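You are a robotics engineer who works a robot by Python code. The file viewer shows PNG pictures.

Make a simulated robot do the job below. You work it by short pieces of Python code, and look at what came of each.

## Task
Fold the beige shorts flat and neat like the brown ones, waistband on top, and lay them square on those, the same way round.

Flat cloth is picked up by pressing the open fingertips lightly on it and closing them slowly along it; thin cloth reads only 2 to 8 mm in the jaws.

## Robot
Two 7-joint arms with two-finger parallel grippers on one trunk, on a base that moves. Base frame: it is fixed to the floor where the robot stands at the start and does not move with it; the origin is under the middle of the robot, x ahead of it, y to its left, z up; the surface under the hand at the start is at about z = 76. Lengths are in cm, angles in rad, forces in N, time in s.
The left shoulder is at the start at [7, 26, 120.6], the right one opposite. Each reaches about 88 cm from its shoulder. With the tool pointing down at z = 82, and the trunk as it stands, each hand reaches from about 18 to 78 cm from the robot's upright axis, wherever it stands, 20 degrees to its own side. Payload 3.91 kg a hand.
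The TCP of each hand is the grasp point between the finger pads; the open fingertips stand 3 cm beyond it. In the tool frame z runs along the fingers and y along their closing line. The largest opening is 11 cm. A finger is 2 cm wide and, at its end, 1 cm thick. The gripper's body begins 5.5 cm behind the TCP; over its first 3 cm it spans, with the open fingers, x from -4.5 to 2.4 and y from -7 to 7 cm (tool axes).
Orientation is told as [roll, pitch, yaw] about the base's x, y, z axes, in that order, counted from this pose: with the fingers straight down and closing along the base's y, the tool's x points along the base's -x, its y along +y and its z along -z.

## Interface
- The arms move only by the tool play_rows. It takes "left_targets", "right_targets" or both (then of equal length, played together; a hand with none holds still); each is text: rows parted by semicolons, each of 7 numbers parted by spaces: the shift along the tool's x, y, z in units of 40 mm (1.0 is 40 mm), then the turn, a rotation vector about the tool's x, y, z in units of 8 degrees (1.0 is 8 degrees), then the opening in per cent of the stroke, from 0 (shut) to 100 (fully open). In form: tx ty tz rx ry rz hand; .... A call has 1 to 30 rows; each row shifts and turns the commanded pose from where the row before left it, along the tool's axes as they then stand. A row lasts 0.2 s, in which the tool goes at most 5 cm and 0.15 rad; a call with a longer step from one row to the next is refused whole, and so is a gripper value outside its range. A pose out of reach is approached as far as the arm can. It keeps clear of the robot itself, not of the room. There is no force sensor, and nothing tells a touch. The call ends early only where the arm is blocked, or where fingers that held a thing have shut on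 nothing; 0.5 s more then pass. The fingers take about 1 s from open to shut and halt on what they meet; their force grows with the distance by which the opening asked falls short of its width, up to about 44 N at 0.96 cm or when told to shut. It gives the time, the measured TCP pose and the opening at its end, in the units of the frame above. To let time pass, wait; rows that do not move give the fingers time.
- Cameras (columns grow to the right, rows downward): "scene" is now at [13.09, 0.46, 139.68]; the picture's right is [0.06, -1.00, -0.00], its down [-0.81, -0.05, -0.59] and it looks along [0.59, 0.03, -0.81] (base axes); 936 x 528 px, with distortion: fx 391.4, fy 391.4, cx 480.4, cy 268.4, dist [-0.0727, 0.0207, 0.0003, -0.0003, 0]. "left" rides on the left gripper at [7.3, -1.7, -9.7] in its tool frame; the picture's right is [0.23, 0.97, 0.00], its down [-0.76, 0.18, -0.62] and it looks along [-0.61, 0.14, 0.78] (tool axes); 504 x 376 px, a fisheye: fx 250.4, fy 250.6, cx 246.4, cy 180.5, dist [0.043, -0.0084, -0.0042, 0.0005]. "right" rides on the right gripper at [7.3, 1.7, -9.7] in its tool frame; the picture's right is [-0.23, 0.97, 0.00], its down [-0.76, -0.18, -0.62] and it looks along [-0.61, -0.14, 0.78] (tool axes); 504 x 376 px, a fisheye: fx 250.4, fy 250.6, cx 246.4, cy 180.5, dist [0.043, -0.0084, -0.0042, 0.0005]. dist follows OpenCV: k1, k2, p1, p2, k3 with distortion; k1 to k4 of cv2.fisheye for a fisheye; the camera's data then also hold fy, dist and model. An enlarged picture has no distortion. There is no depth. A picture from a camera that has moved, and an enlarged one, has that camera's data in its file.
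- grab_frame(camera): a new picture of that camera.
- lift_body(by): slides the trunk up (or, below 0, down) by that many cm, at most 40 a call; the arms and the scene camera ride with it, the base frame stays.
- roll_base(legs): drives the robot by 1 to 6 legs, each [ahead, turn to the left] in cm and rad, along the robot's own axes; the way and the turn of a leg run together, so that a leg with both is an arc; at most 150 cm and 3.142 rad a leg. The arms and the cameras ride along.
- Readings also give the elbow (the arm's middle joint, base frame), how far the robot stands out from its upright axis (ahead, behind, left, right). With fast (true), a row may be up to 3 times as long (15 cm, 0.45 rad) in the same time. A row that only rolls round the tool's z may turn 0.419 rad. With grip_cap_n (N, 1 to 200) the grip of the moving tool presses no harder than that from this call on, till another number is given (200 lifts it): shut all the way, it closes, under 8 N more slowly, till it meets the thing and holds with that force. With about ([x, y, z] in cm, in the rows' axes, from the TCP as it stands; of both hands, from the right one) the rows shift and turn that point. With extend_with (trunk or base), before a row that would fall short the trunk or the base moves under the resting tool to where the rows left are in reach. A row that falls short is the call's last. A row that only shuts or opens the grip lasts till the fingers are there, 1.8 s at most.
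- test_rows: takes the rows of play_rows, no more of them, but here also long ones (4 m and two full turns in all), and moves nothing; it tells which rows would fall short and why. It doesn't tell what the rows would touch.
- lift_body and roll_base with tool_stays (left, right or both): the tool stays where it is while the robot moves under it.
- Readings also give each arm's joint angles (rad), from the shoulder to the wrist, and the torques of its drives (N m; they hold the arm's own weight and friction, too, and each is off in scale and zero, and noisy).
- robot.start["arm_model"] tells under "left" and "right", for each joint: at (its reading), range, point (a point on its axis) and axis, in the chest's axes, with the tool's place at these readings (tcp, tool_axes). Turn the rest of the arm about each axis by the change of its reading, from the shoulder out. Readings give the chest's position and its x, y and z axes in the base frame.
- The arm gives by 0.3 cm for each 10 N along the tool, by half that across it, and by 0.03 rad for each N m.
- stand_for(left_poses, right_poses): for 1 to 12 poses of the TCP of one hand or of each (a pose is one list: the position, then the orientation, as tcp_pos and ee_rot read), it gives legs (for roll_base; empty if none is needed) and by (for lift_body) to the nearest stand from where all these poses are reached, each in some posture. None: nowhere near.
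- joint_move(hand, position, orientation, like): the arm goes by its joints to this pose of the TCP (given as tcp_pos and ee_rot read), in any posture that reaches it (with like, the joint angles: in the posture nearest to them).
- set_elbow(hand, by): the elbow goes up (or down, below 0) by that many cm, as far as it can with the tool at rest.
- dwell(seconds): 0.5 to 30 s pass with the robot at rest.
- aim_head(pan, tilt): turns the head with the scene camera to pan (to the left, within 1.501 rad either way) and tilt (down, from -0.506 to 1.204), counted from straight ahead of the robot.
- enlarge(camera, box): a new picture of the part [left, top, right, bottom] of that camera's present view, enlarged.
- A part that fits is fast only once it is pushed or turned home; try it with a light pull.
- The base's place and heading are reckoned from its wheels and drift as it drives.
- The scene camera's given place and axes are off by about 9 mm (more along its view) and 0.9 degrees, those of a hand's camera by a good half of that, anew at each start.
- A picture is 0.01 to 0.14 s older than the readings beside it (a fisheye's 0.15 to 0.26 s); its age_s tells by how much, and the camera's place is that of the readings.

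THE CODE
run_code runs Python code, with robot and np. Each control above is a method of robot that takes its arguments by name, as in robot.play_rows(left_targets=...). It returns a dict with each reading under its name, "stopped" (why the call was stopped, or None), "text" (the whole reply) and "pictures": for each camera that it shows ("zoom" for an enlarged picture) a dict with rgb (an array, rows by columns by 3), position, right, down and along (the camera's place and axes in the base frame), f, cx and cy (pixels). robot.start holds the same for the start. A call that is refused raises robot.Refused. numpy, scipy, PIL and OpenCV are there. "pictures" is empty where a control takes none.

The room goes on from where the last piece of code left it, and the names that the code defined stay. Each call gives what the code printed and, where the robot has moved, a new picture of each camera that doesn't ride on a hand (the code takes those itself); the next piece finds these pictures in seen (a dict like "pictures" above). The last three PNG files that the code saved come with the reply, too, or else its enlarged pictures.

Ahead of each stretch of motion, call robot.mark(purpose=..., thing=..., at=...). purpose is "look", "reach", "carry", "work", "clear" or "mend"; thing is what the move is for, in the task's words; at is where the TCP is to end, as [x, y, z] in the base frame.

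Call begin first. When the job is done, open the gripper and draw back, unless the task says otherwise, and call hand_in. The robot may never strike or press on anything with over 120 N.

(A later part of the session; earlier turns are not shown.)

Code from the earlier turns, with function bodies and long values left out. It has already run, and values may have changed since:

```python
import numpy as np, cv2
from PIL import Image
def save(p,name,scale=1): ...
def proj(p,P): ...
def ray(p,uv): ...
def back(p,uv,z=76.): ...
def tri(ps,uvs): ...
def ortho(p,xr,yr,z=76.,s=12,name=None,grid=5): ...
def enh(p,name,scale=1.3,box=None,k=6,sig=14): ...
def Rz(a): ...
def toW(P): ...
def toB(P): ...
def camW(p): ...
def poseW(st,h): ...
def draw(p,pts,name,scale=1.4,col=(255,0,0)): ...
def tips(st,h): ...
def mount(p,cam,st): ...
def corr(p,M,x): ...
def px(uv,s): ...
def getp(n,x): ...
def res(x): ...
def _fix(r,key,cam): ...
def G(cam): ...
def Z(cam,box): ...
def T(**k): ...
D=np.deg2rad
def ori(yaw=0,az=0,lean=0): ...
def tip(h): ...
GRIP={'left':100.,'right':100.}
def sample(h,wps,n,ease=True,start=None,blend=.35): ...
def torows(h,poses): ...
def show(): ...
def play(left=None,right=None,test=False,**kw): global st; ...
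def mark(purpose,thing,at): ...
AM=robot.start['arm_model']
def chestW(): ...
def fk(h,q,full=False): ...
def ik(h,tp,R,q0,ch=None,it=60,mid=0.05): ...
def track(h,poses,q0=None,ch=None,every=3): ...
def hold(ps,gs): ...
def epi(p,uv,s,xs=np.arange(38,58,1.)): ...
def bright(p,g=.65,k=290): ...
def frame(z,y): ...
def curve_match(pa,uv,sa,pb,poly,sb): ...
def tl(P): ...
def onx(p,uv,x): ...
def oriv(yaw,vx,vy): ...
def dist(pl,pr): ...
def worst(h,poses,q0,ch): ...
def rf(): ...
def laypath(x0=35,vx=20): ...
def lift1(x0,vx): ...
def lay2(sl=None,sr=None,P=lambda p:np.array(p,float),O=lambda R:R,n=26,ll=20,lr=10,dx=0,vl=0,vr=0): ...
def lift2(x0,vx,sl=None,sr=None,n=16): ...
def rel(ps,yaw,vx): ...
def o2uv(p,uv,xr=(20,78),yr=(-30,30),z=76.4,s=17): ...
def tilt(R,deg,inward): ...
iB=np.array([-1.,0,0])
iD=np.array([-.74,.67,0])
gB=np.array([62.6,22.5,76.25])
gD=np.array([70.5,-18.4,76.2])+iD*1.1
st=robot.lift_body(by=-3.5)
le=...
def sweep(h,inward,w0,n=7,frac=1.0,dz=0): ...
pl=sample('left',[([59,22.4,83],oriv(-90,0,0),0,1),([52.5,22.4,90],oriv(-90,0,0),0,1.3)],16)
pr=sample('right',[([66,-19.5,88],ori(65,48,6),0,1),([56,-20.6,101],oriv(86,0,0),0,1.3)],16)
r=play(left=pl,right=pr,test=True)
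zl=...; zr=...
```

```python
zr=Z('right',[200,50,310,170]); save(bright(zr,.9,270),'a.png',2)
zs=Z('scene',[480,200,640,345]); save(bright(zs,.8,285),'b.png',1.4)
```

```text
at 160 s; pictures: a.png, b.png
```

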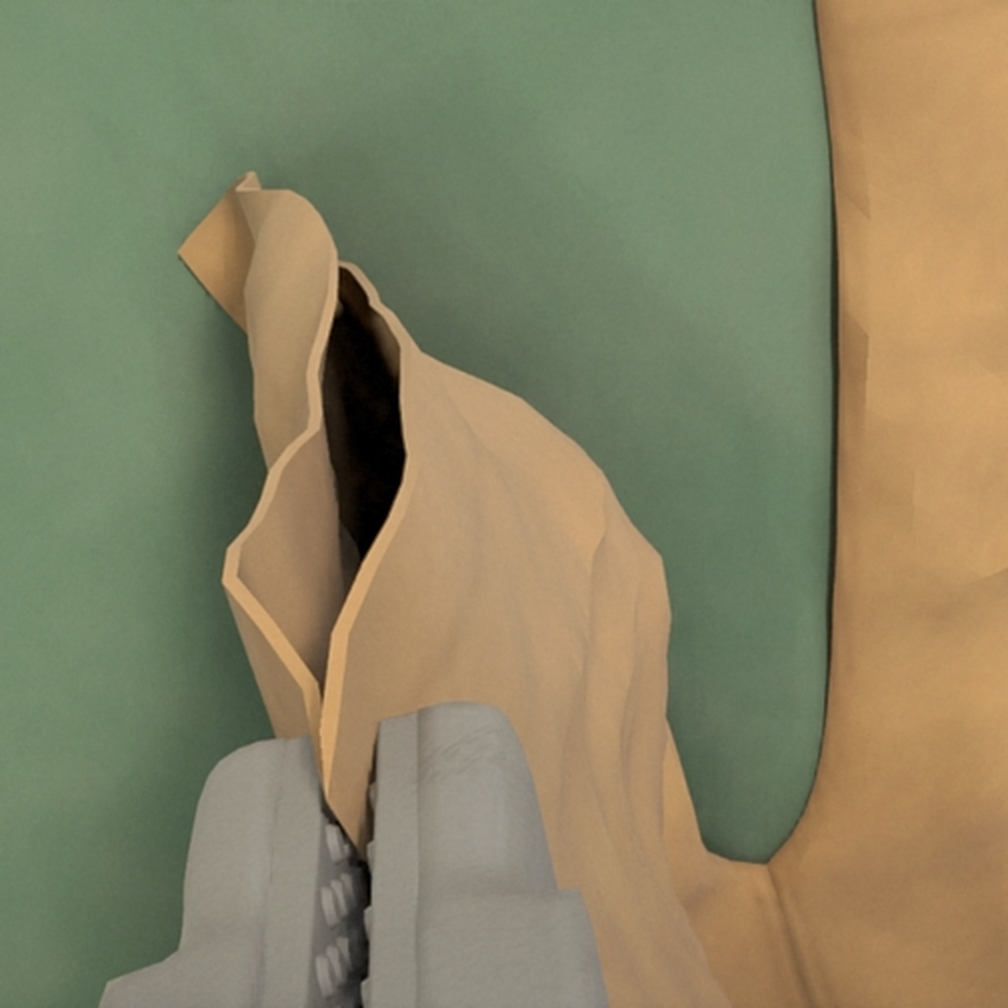

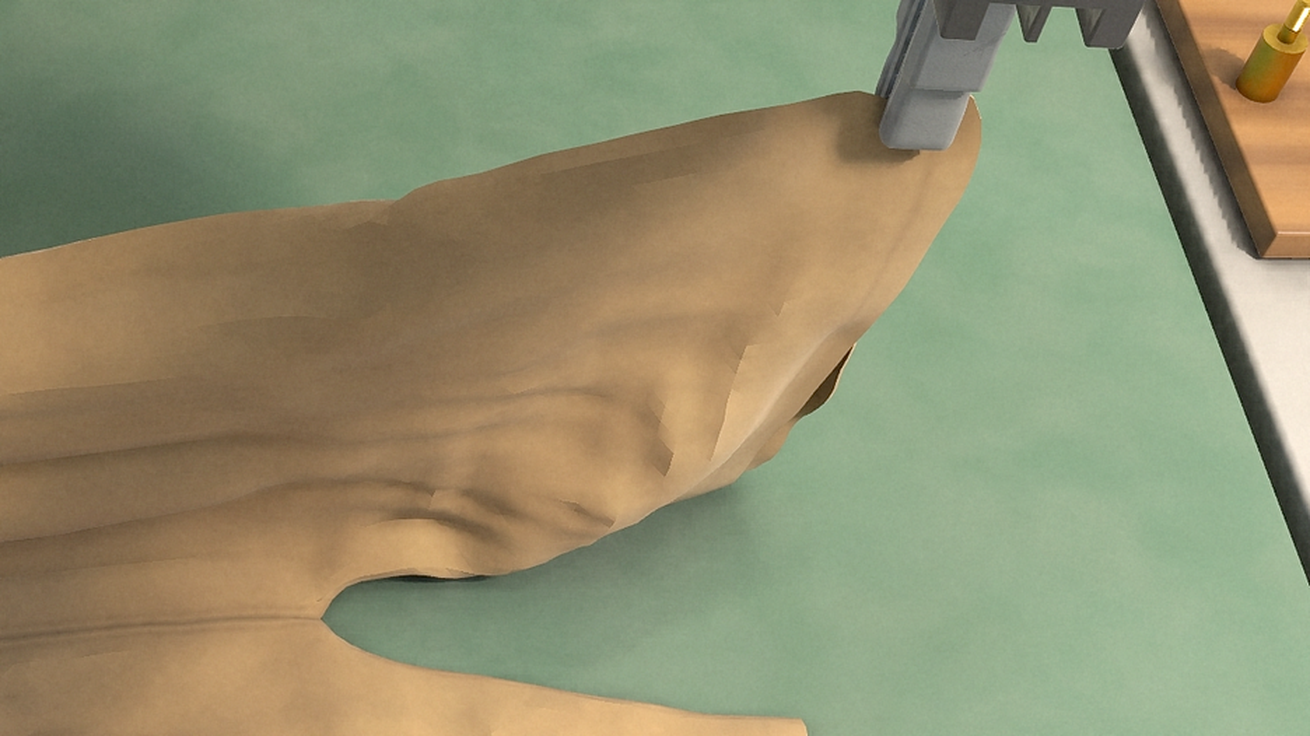

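```python
pl=sample('left',[([50,22.4,92],oriv(-90,3,0),0,1),([41.5,22.3,86],oriv(-90,12,-3),0,1.6)],14)
pr=sample('right',[([53,-20.6,105.5],oriv(90,0,0),0,1),([41,-21.2,95.5],oriv(90,3,0),0,1.6)],14)
l2=sample('left',[([34.2,22.3,77.9],oriv(-90,18,-5),0)],11,start=pl[-1])
for lr in(6,2,-2):
    r2=sample('right',[([24.8,-21.4,77.8],oriv(90,lr,0),0)],11,start=pr[-1])
    print(lr,dist(pl+l2,pr+r2)[::2]); r=play(left=pl+l2,right=pr+r2,test=True)
    if 'every row' in r['text']: break
r=play(left=pl,right=pr,test=True)
if 'every row' in r['text']:
    play(left=pl,right=pr)
    zl=Z('left',[140,10,360,230]); zr=Z('right',[140,10,360,230])
    Image.fromarray(np.hstack([bright(zl,.8,285)['rgb'],bright(zr,.9,270)['rgb']])).resize((1512,756),Image.LANCZOS).save('a.png')
    zs=Z('scene',[300,230,680,500]); ortho(bright(zs,.8,285),(20,66),(-30,30),z=76.6,s=17,name='b.png')
```

```text
6 [44.5, 44.7, 45.0, 45.0, 44.8, 44.6, 44.5, 44.5, 44.2, 44.1, 44.2, 44.5, 44.7]
left rows 25 max step [1.6   0.024]
right rows 25 max step [2.679 0.016]
every row is in reach
left rows 14 max step [1.6   0.024]
right rows 14 max step [2.328 0.016]
every row is in reach
left tip [41.54 22.29 85.87] z [ 0.21 -0.04 -0.98] y [0.98 0.01 0.21] w 0.32 q [1.597, 0.628, -2.096, 2.311, -1.133, -0.534, 1.635] tq [17.56, -0.28, 4.93, -0.29, -0.08, -0.05, -0.11]
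right tip [ 40.97 -21.28  95.55] z [ 0.04 -0.   -1.  ] y [-1.   -0.01 -0.04] w 0.24 q [1.932, 0.461, -2.103, 2.267, -1.098, -0.017, 1.684] tq [13.31, 0.71, 6.16, -1.5, -0.27, -0.02, -0.12]
t 163.5 chest [  0.   -0.1 125.1] stopped None
at 164 s; pictures: scene, a.png, b.png
```

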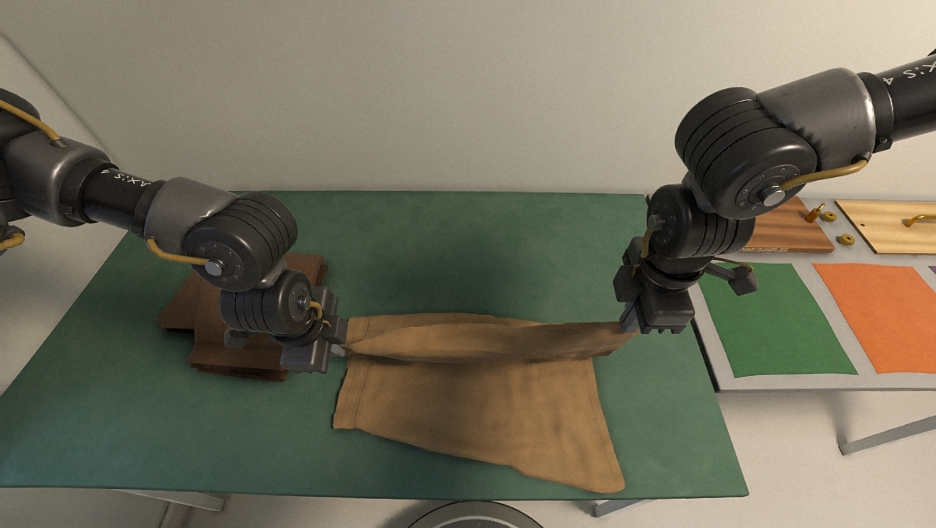

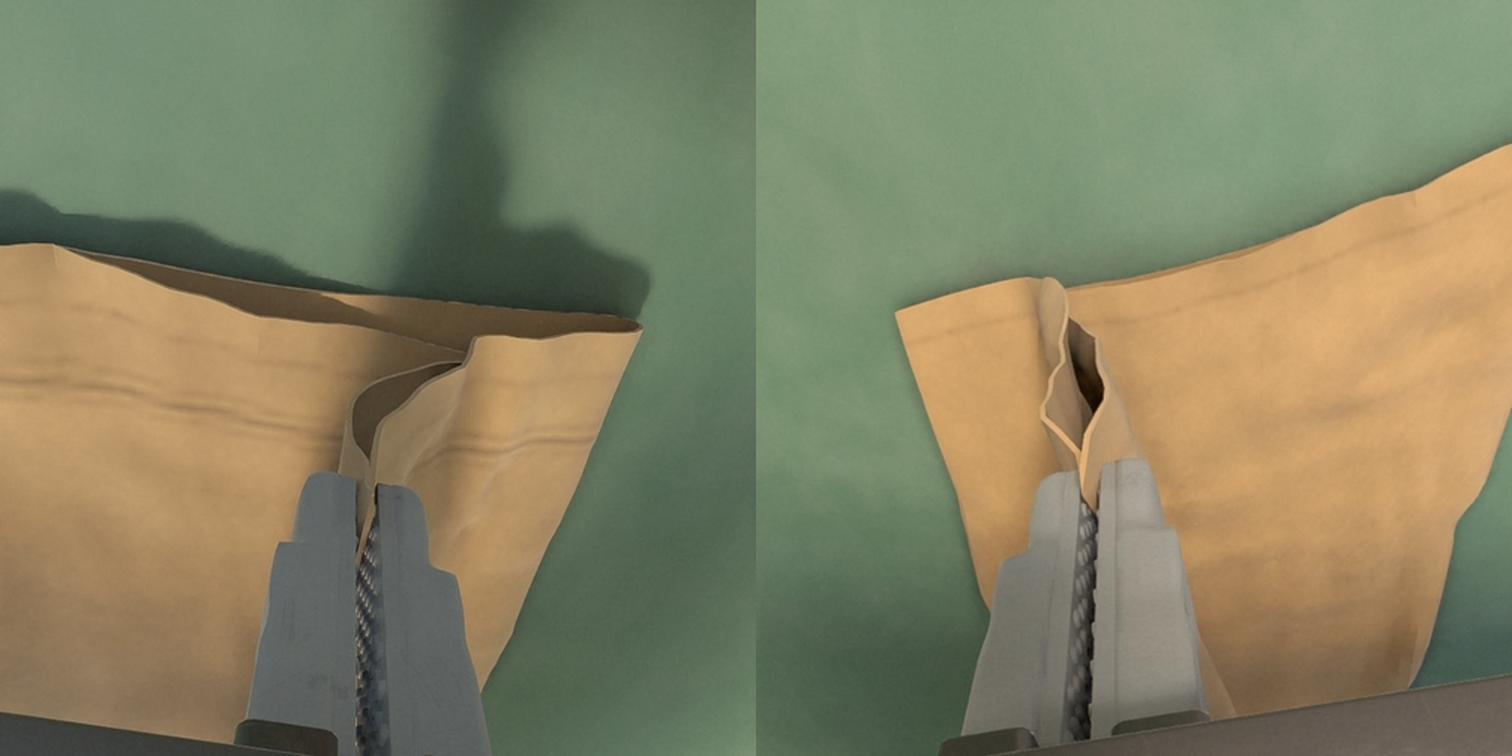

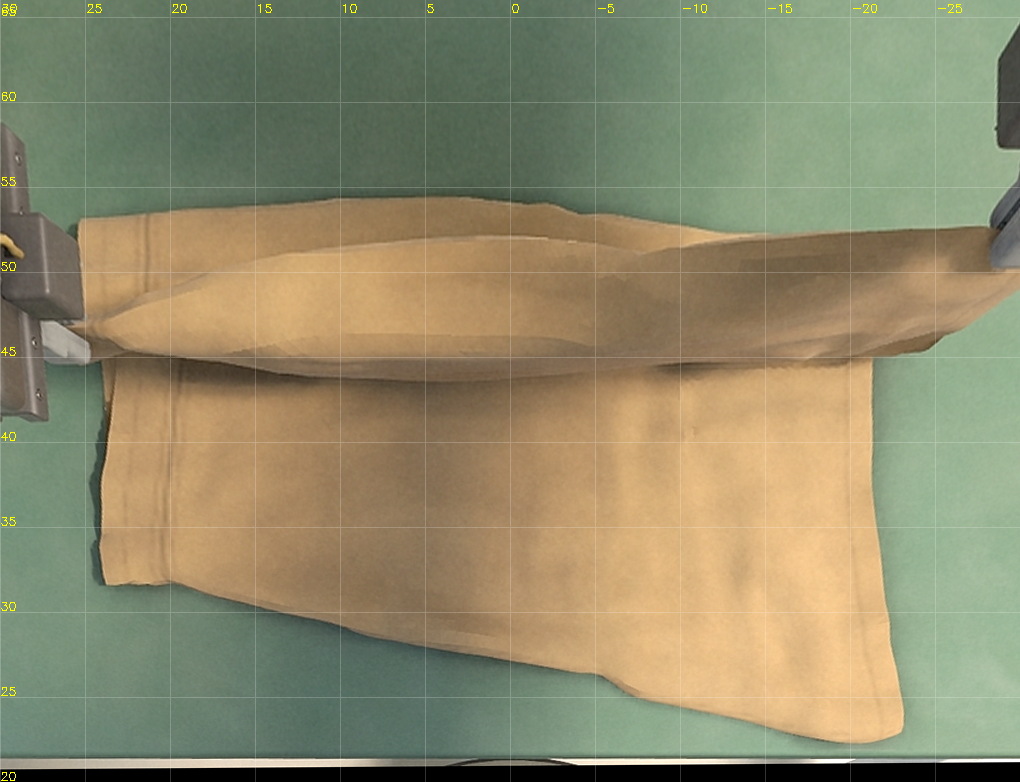

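```python
pl=sample('left',[([34.2,22.3,78.0],oriv(-90,18,-5),0)],11); pr=sample('right',[([24.8,-21.4,77.8],oriv(90,6,0),0)],11)
r=play(left=pl,right=pr,test=True)
if 'every row' in r['text']:
    play(left=pl,right=pr)
    zl=Z('left',[140,10,400,250]); zr=Z('right',[100,10,360,250])
    Image.fromarray(np.hstack([bright(zl,.8,285)['rgb'],bright(zr,.9,270)['rgb']])).resize((1512,756),Image.LANCZOS).save('a.png')
    zs=Z('scene',[300,280,680,510]); ortho(bright(zs,.8,285),(18,60),(-30,30),z=76.8,s=20,name='b.png')
```

```text
left rows 11 max step [1.226 0.012]
right rows 11 max step [2.684 0.007]
every row is in reach
left tip [34.22 22.28 78.06] z [ 0.31 -0.09 -0.95] y [0.95 0.01 0.31] w 0.32 q [1.281, 0.632, -2.19, 2.361, -1.021, -1.037, 1.592] tq [13.73, 2.12, 4.19, 2.91, 0.12, -0.26, -0.22]
right tip [ 24.83 -21.31  77.73] z [ 0.11  0.   -0.99] y [-0.99  0.   -0.11] w 0.26 q [1.356, 0.199, -2.414, 2.438, -1.162, -0.883, 2.155] tq [10.98, 1.65, 2.81, 3.67, -0.13, 0.09, -0.06]
t 166.5 chest [  0.   -0.  125.2] stopped None
at 167 s; pictures: scene, a.png, b.png
```

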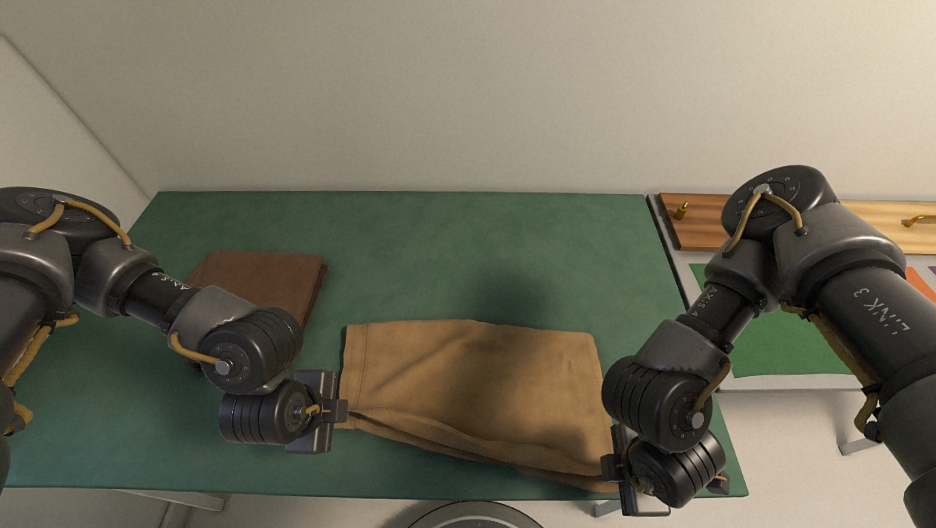

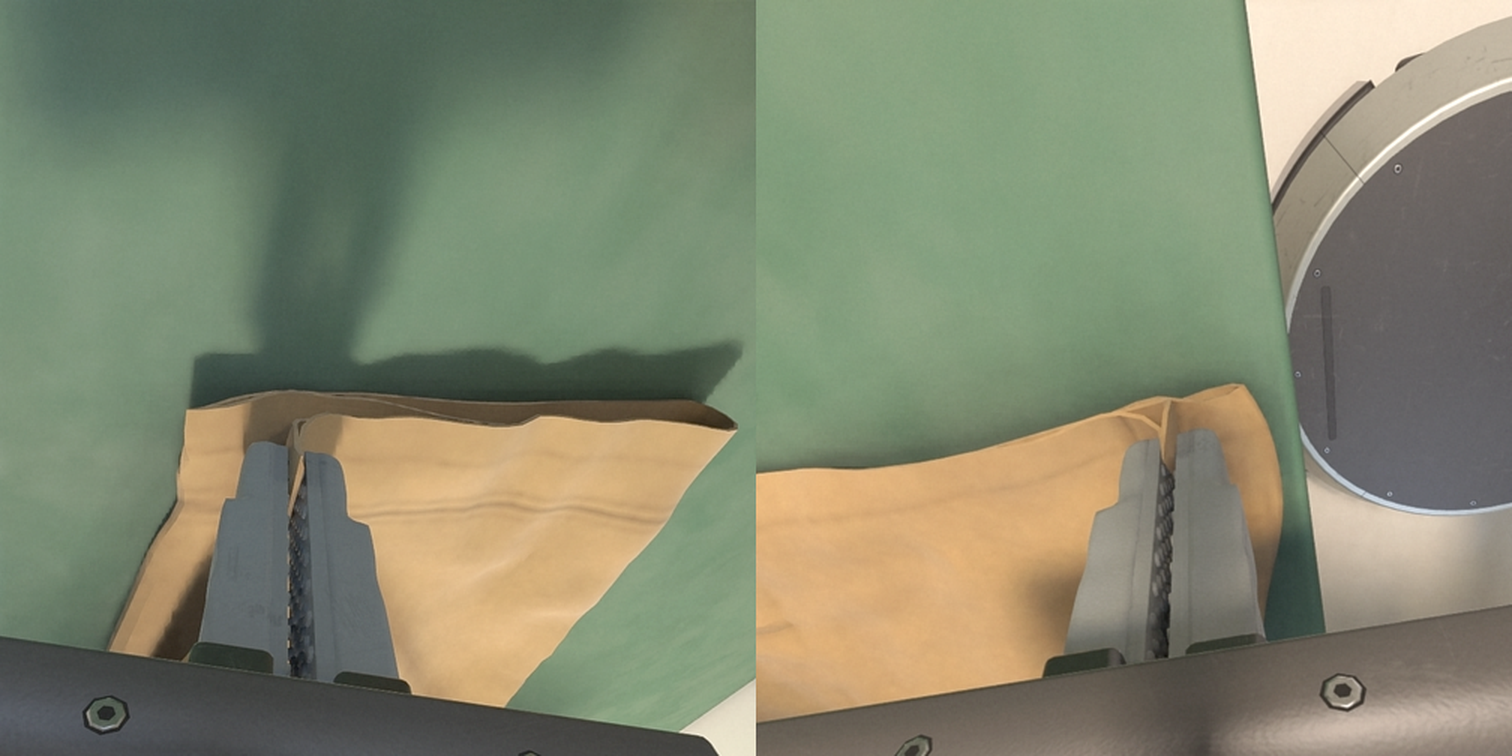

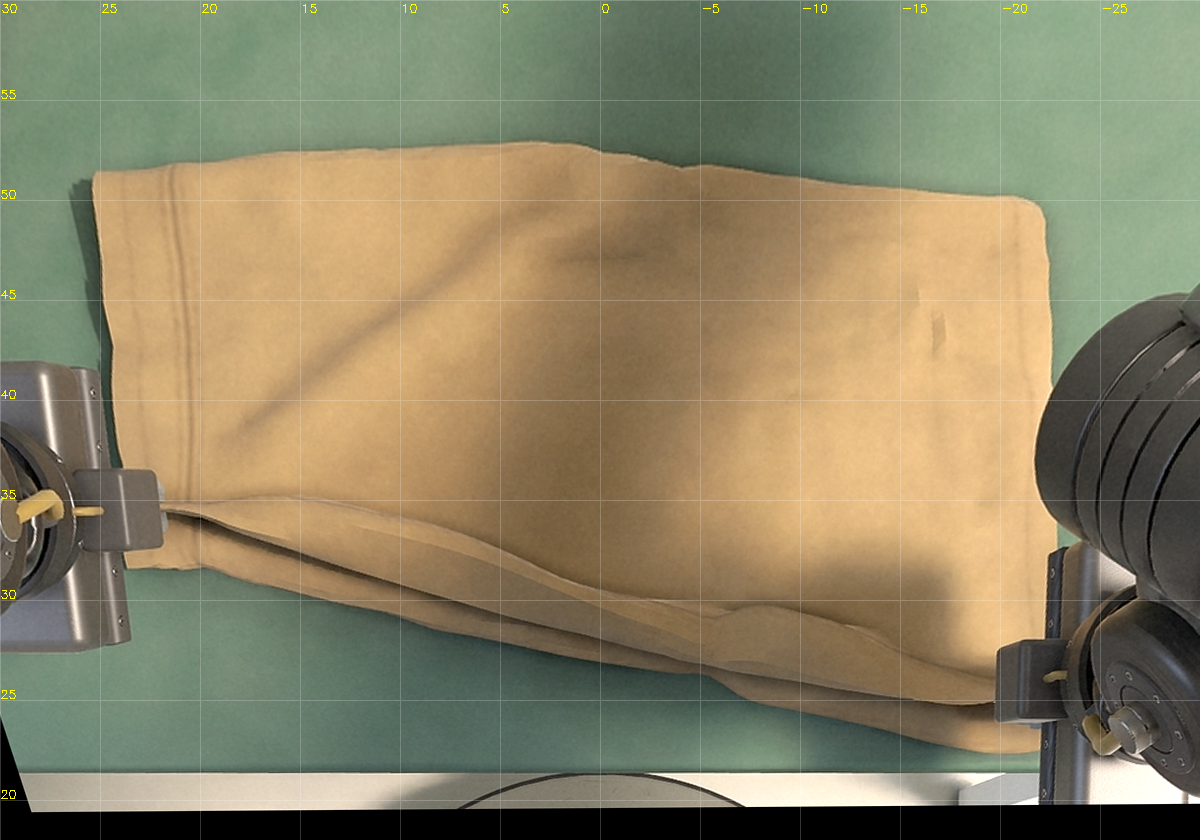

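```python
zs=Z('scene',[330,380,490,470]); save(bright(zs,.8,285),'a.png',1.5)
zs2=Z('scene',[460,415,620,505]); save(bright(zs2,.8,285),'b.png',1.5)
zl=Z('left',[120,120,300,260]); zr=Z('right',[200,110,380,260])
Image.fromarray(np.hstack([bright(zl,.8,285)['rgb'],bright(zr,.9,270)['rgb']])).resize((1512,756),Image.LANCZOS).save('c.png')
```

```text
at 167 s; pictures: a.png, b.png, c.png
```

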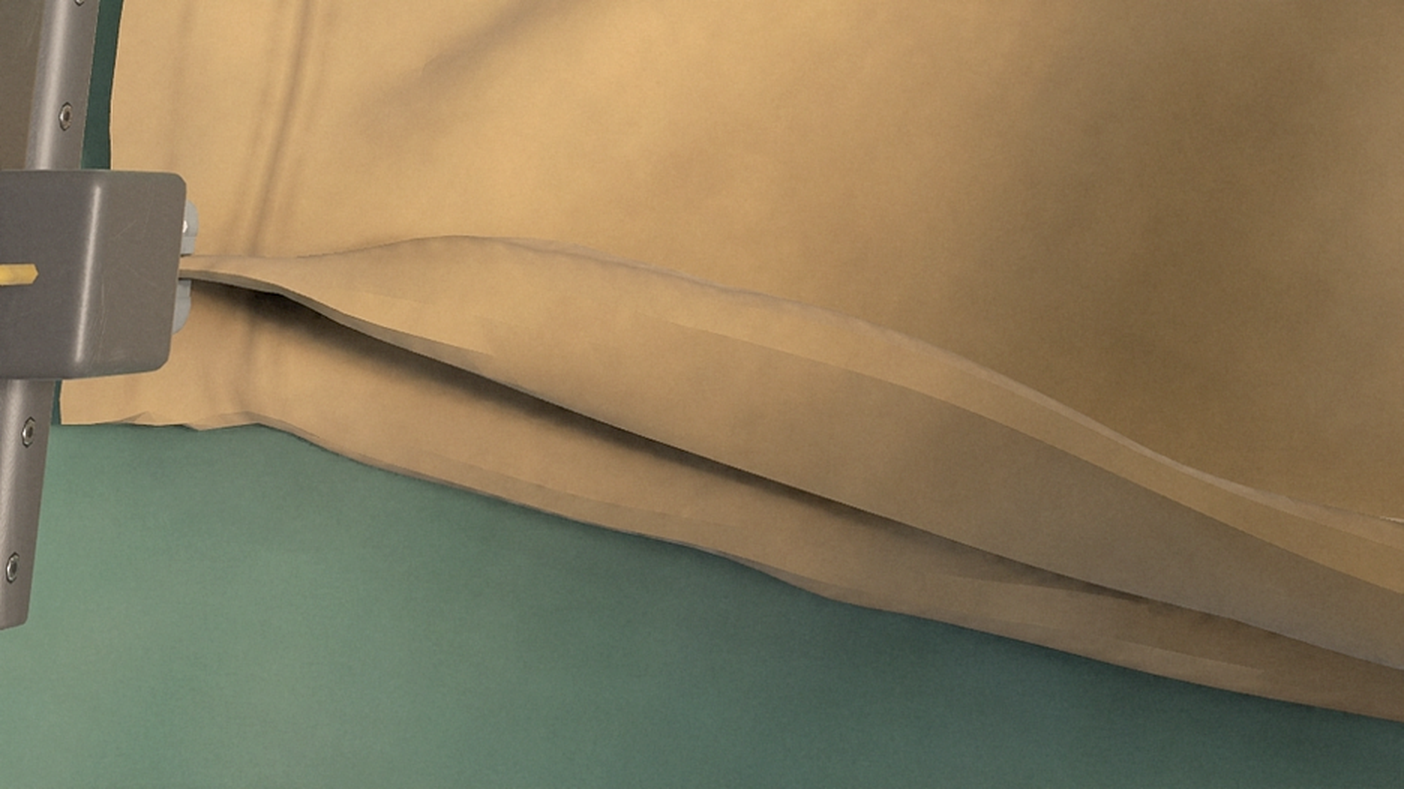

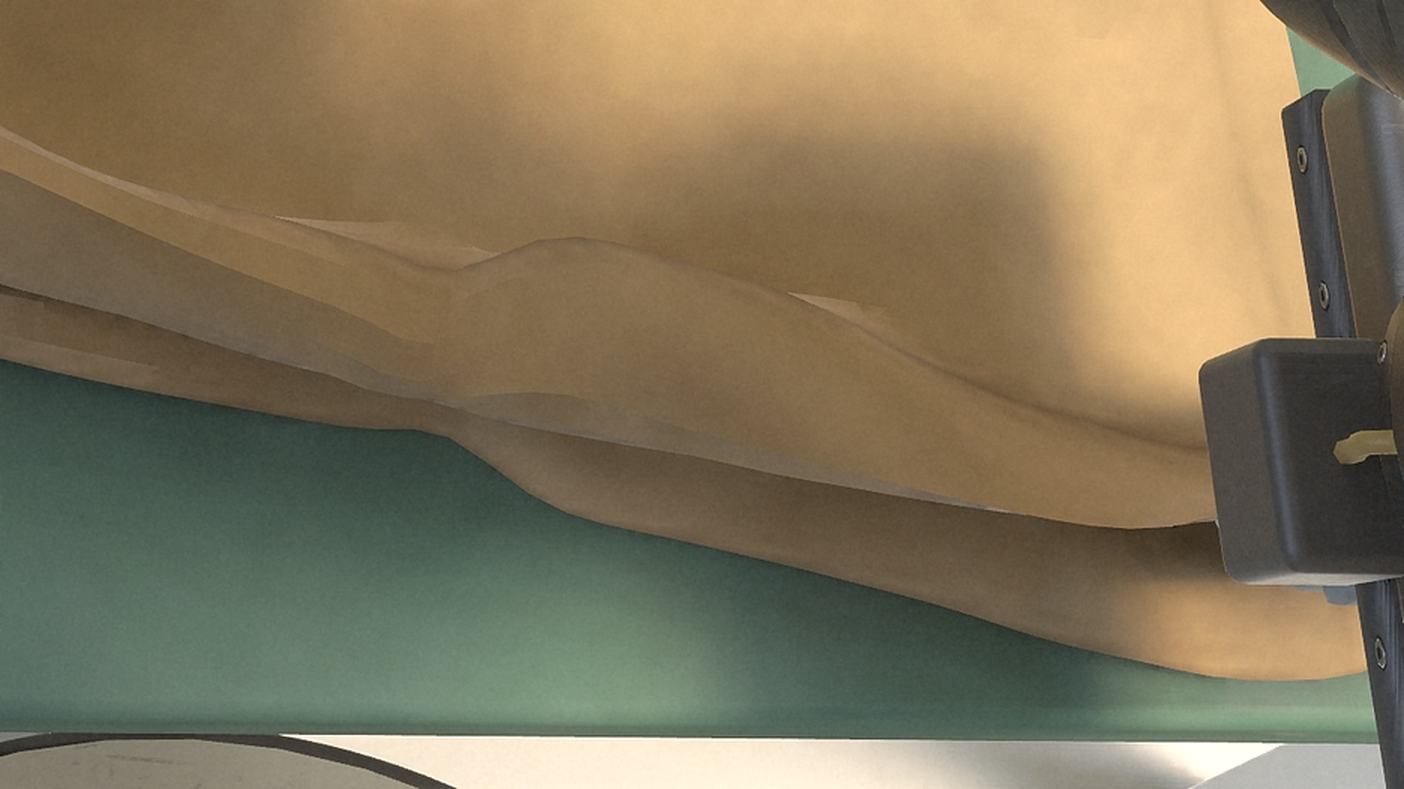

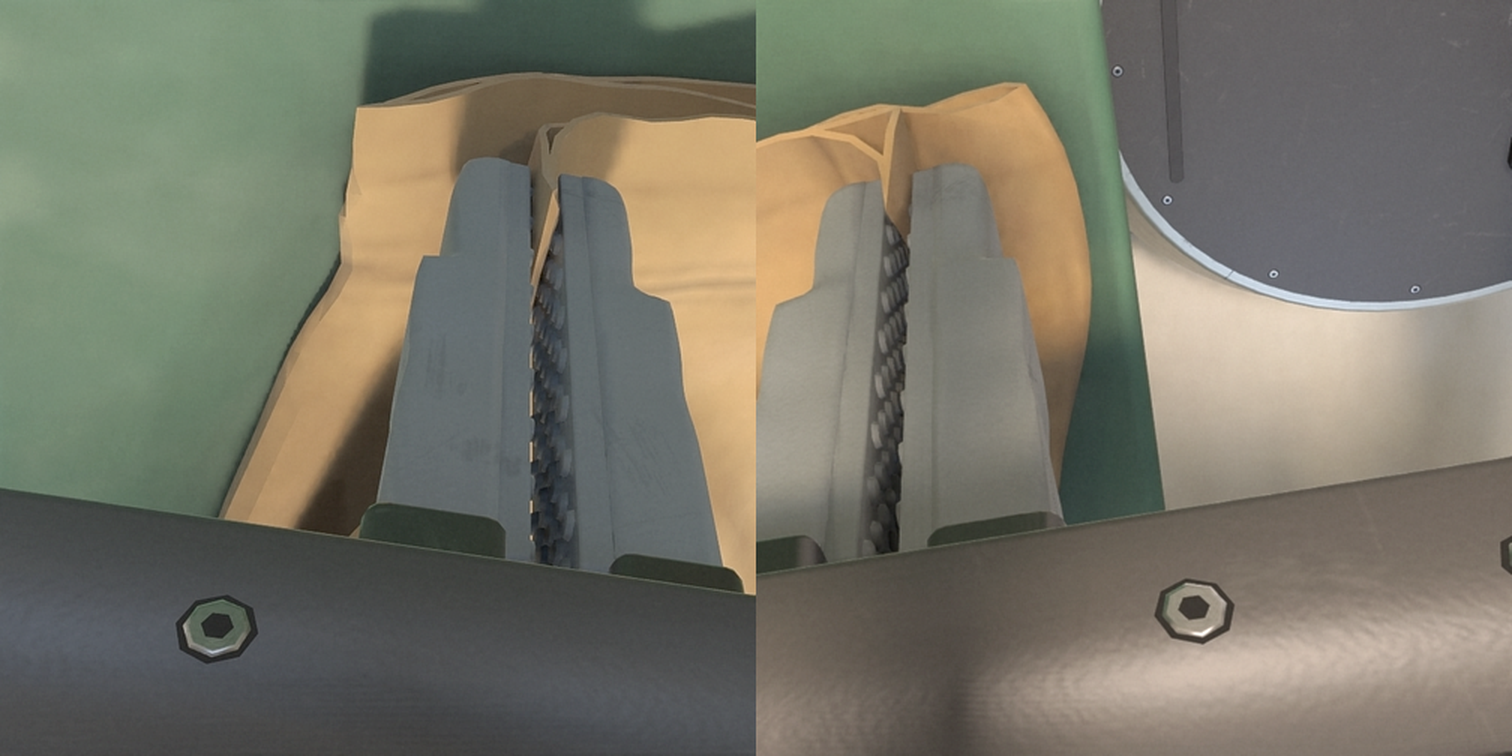

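```python
pL,RL=tip('left'); pR,RR=tip('right')
pl=[(pL,RL,18),(pL+[-.3,0,.2],RL,34)]+sample('left',[(pL+[-.8,0,5],RL,38,6),([34.5,27,88],oriv(-115,8,0),42,8)],9,start=(pL+[-.3,0,.2],RL,34))
pr=[(pR,RR,18),(pR+[0,0,.2],RR,34)]+sample('right',[(pR+[.3,0,4.5],oriv(90,2,0),38,6),([35,-22,89],oriv(115,0,0),42,8)],9,start=(pR+[0,0,.2],RR,34))
r=play(left=pl,right=pr,test=True)
if 'every row' in r['text']:
    mark('reach','beige shorts, waistband',[34.5,24,80])
    play(left=pl,right=pr)
    zs=Z('scene',[300,280,680,510]); ortho(bright(zs,.8,285),(18,60),(-30,30),z=76.8,s=20,name='b.png')
    zl=Z('left',[120,10,400,250]); save(bright(zl,.8,285),'a.png',2.2)
```

```text
left rows 11 max step [1.743 0.121]
right rows 11 max step [3.019 0.109]
left hand would fall short: row 7, 9 (row 7: joint 3, 4 at its end (1 is at the shoulder); short by 1.4 cm and 0.105 rad; the last pose is in reach with the trunk moved by 5.0 cm; with extend_with the robot looks for a place from which the rows are in reach)
at 167 s; pictures: scene
```

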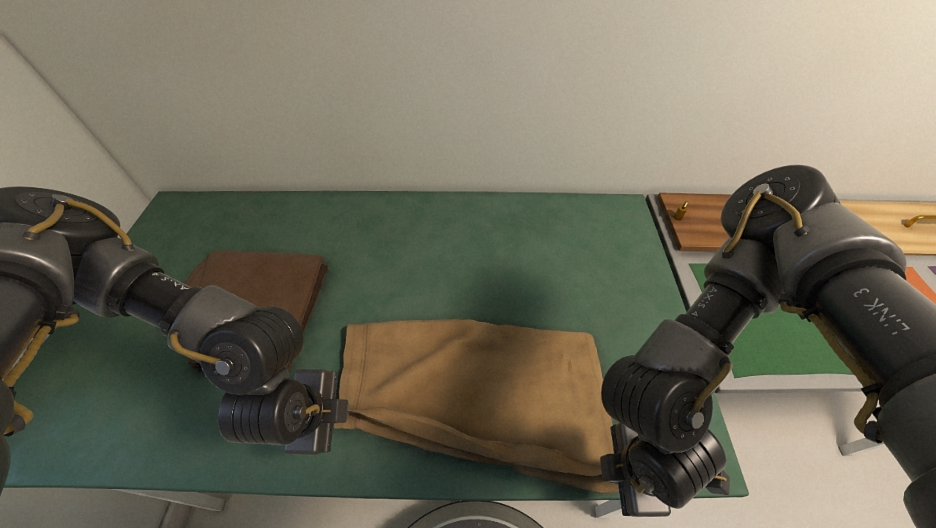

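```python
show()
```

```text
left tip [34.22 22.28 78.06] z [ 0.31 -0.09 -0.95] y [0.95 0.01 0.31] w 0.32 q [1.281, 0.632, -2.19, 2.361, -1.021, -1.037, 1.592] tq [13.73, 2.12, 4.19, 2.91, 0.12, -0.26, -0.22]
right tip [ 24.83 -21.31  77.73] z [ 0.11  0.   -0.99] y [-0.99  0.   -0.11] w 0.26 q [1.356, 0.199, -2.414, 2.438, -1.162, -0.883, 2.155] tq [10.98, 1.65, 2.81, 3.67, -0.13, 0.09, -0.06]
t 166.5 chest [  0.   -0.  125.2] stopped None
at 167 s; pictures: none, as the robot has not moved
```

```python
ps=G('scene'); pl_=G('left'); pr_=G('right')
save(ps,'s.png',1.6); save(pl_,'l.png',2); save(pr_,'r.png',2)
print(st['text'])
```

```text
time_s: 166.5
left_tcp_pos: [55.12, 24.66, 80.9]
left_ee_rot: [0.318, -0.087, -1.965]
left_width: 0.32
left_joint angles: [1.281, 0.632, -2.19, 2.361, -1.021, -1.037, 1.592]
left_joint torques: [13.73, 2.12, 4.19, 2.91, 0.12, -0.26, -0.22]
left_elbow: [68.5, 43.4, 114.3]
right_tcp_pos: [30.71, -12.82, 80.71]
right_ee_rot: [-0.106, -0.002, 1.187]
right_width: 0.26
right_joint angles: [1.356, 0.199, -2.414, 2.438, -1.162, -0.883, 2.155]
right_joint torques: [10.98, 1.65, 2.81, 3.67, -0.13, 0.09, -0.06]
right_elbow: [42.6, -30.2, 114.9]
left joints allow a turn about the tool's z of: [4.538, -1.396]
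right joints allow a turn about the tool's z of: [0.873, -5.061]
trunk travel left (down, up): [-76.1, 17.9]
robot x, y, heading: [15.5, 16.11, -0.415]
stands out: [51.0, 28.0, 54.0, 40.0]
chest position: [15.84, 16.03, 125.15]
chest axes: [[0.9148, -0.404, -0.0002], [0.404, 0.9148, 0.0], [0.0002, -0.0001, 1.0]]
head pan, tilt: [0.04, 0.902]
at 167 s; pictures: s.png, l.png, r.png
```

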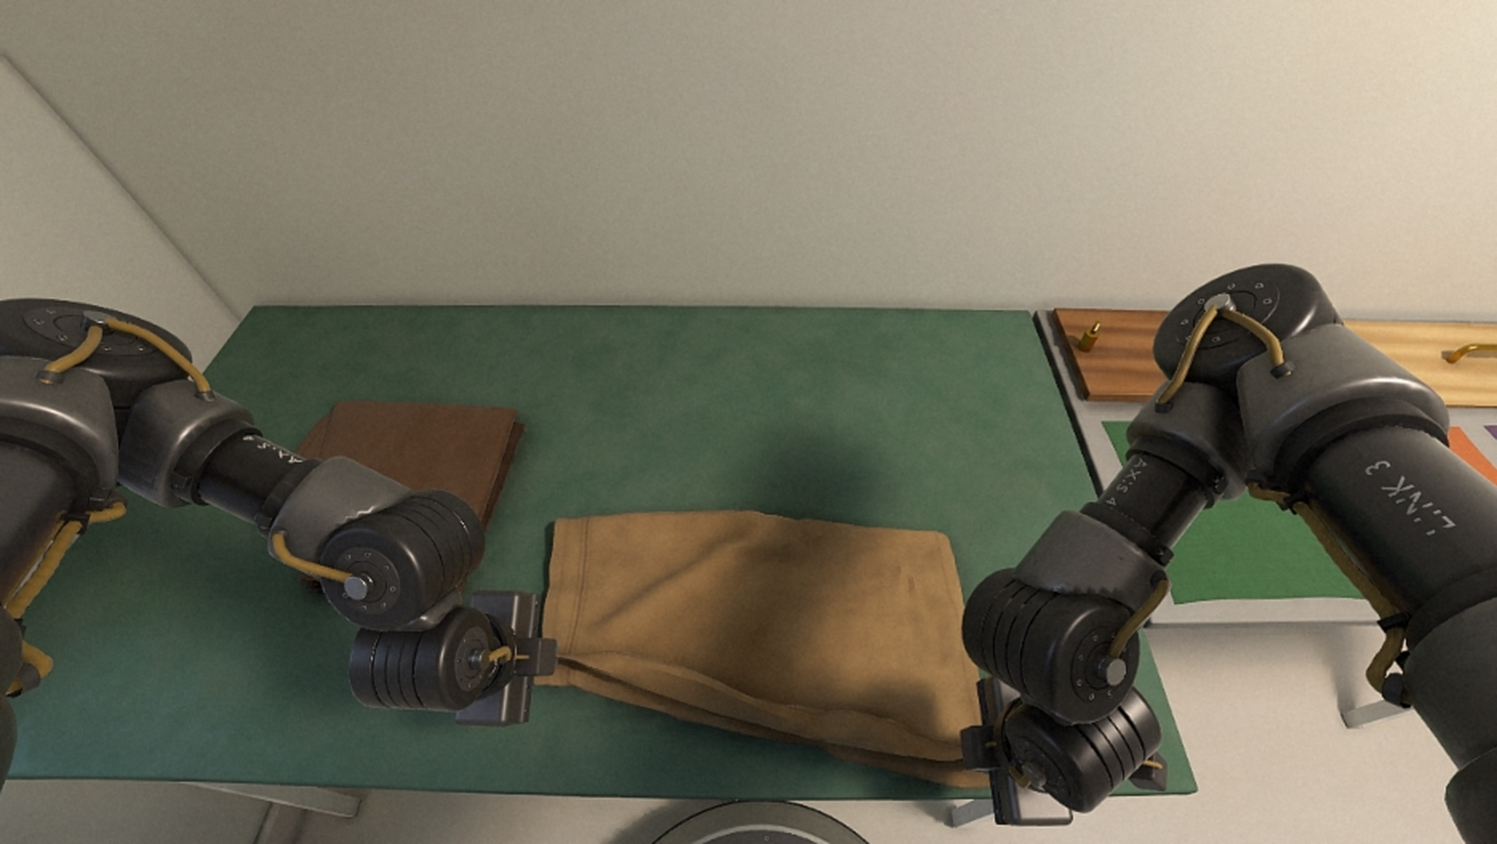

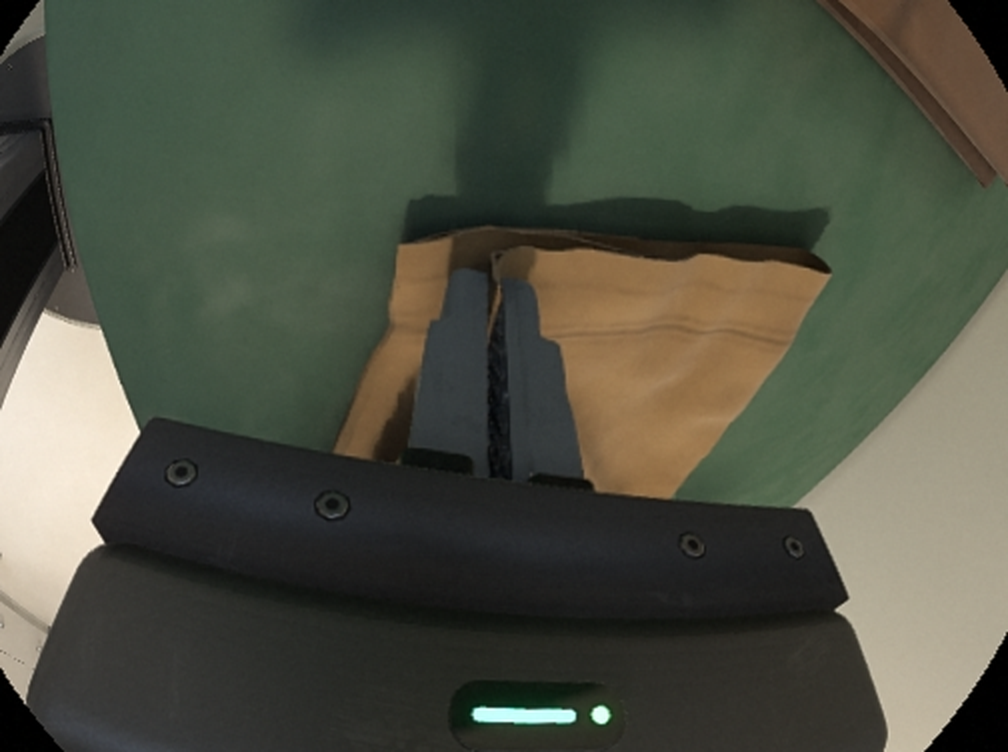

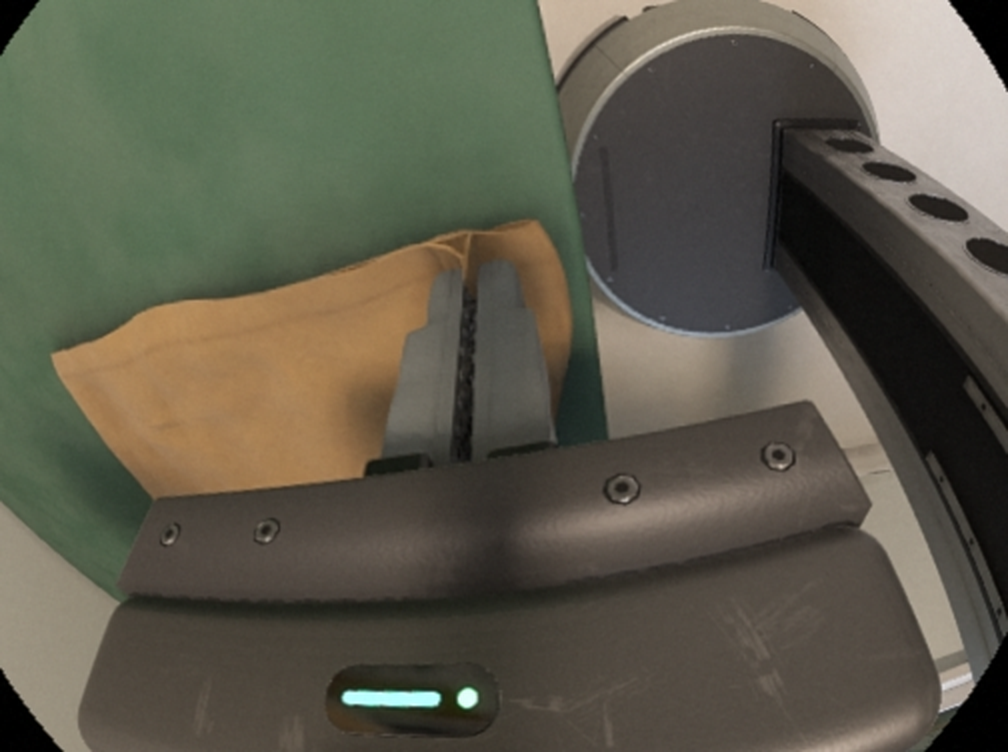

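```python
print(AM['left']['range'],AM['right']['range'])
tl,Rl=tip('left'); tr,Rr=tip('right')
L=[(tl,Rl,15),(tl,Rl,30),(tl+[-.2,0,.2],Rl,40)]; Rg=[(tr,Rr,15),(tr,Rr,30),(tr+[-.2,0,.2],Rr,40)]
L+=sample('left',[((33.6,22.6,81),oriv(-90,12,-5),42),((34.5,24,86),oriv(-95,6,-5),45)],7,start=L[-1])
Rg+=sample('right',[((24.4,-21.5,80.7),oriv(90,2,0),42),((26,-23,86),oriv(95,-2,0),45)],7,start=Rg[-1])
r=play(L,Rg,test=True)
```

```text
[[-1.15192, 2.96706], [-0.40143, 2.56563], [-2.56563, 2.56563], [0.03491, 2.51327], [-1.46608, 1.46608], [-2.00713, 2.00713], [-3.00197, 3.00197]] [[-1.15192, 2.96706], [-0.40143, 2.56563], [-2.56563, 2.56563], [0.03491, 2.51327], [-1.46608, 1.46608], [-2.00713, 2.00713], [-3.00197, 3.00197]]
left rows 10 max step [1.735 0.054]
right rows 10 max step [1.723 0.037]
right hand would fall short: row 7, 8, 9 (row 7: joint 3, 4 at its end (1 is at the shoulder); short by 1.0 cm and 0.017 rad; the last pose is in reach with the trunk moved by 5.0 cm; with extend_with the robot looks for a place from which the rows are in reach)
at 167 s; pictures: scene
```

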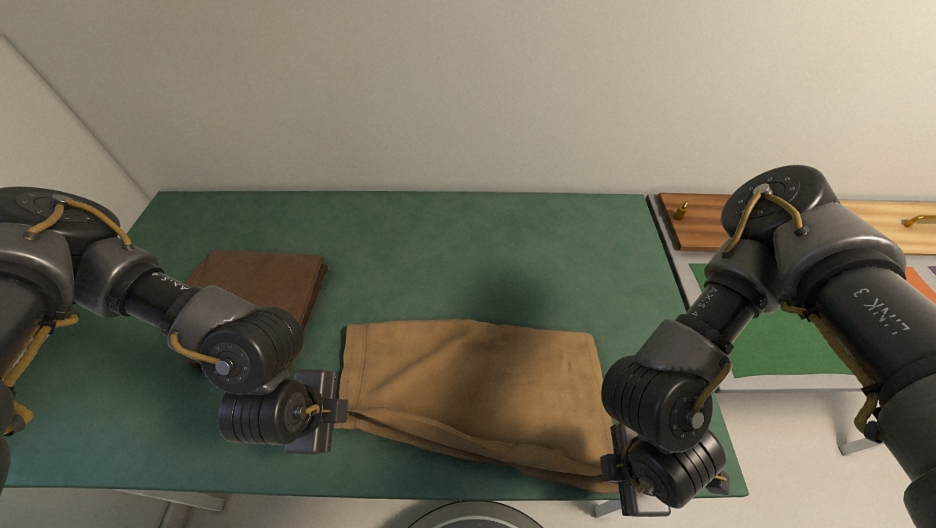

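```python
L=[(tl,Rl,15),(tl,Rl,30),(tl+[-.2,0,.2],Rl,40)]; Rg=[(tr,Rr,15),(tr,Rr,30),(tr+[-.2,0,.2],Rr,40)]
L+=sample('left',[((33.6,22.6,81),oriv(-90,12,-5),42),((34.5,24,86),oriv(-95,6,-5),45)],7,start=L[-1])
Rg+=sample('right',[((24.4,-21.5,80.7),oriv(90,-2,0),42),((26.5,-23,85.5),oriv(95,-9,0),45)],7,start=Rg[-1])
r=play(L,Rg,test=True)
if 'every row' in r['text']:
    mark('clear','beige shorts',(34.5,24,89)); play(L,Rg)
    ps=G('scene'); pl_=G('left'); pr_=G('right')
    save(ps,'s.png',1.6); save(pl_,'l.png',2); save(pr_,'r.png',2)
```

```text
left rows 10 max step [1.735 0.054]
right rows 10 max step [1.979 0.065]
every row is in reach
left tip [34.51 24.03 86.04] z [ 0.1  -0.09 -0.99] y [ 0.99 -0.09  0.11] w 5.01 q [1.595, 0.721, -2.147, 2.47, -1.091, -0.525, 1.564] tq [15.67, -1.49, 5.11, 0.2, 0.19, -0.05, -0.26]
right tip [ 26.43 -22.98  85.52] z [-0.15 -0.   -0.99] y [-0.98 -0.09  0.15] w 4.84 q [1.607, 0.454, -2.204, 2.47, -1.084, -0.302, 1.765] tq [11.23, 0.85, 4.4, 1.92, 0.16, 0.0, 0.03]
t 170.2 chest [ -0.   -0.  125.1] stopped None
at 170 s; pictures: scene, s.png, l.png, r.png
```

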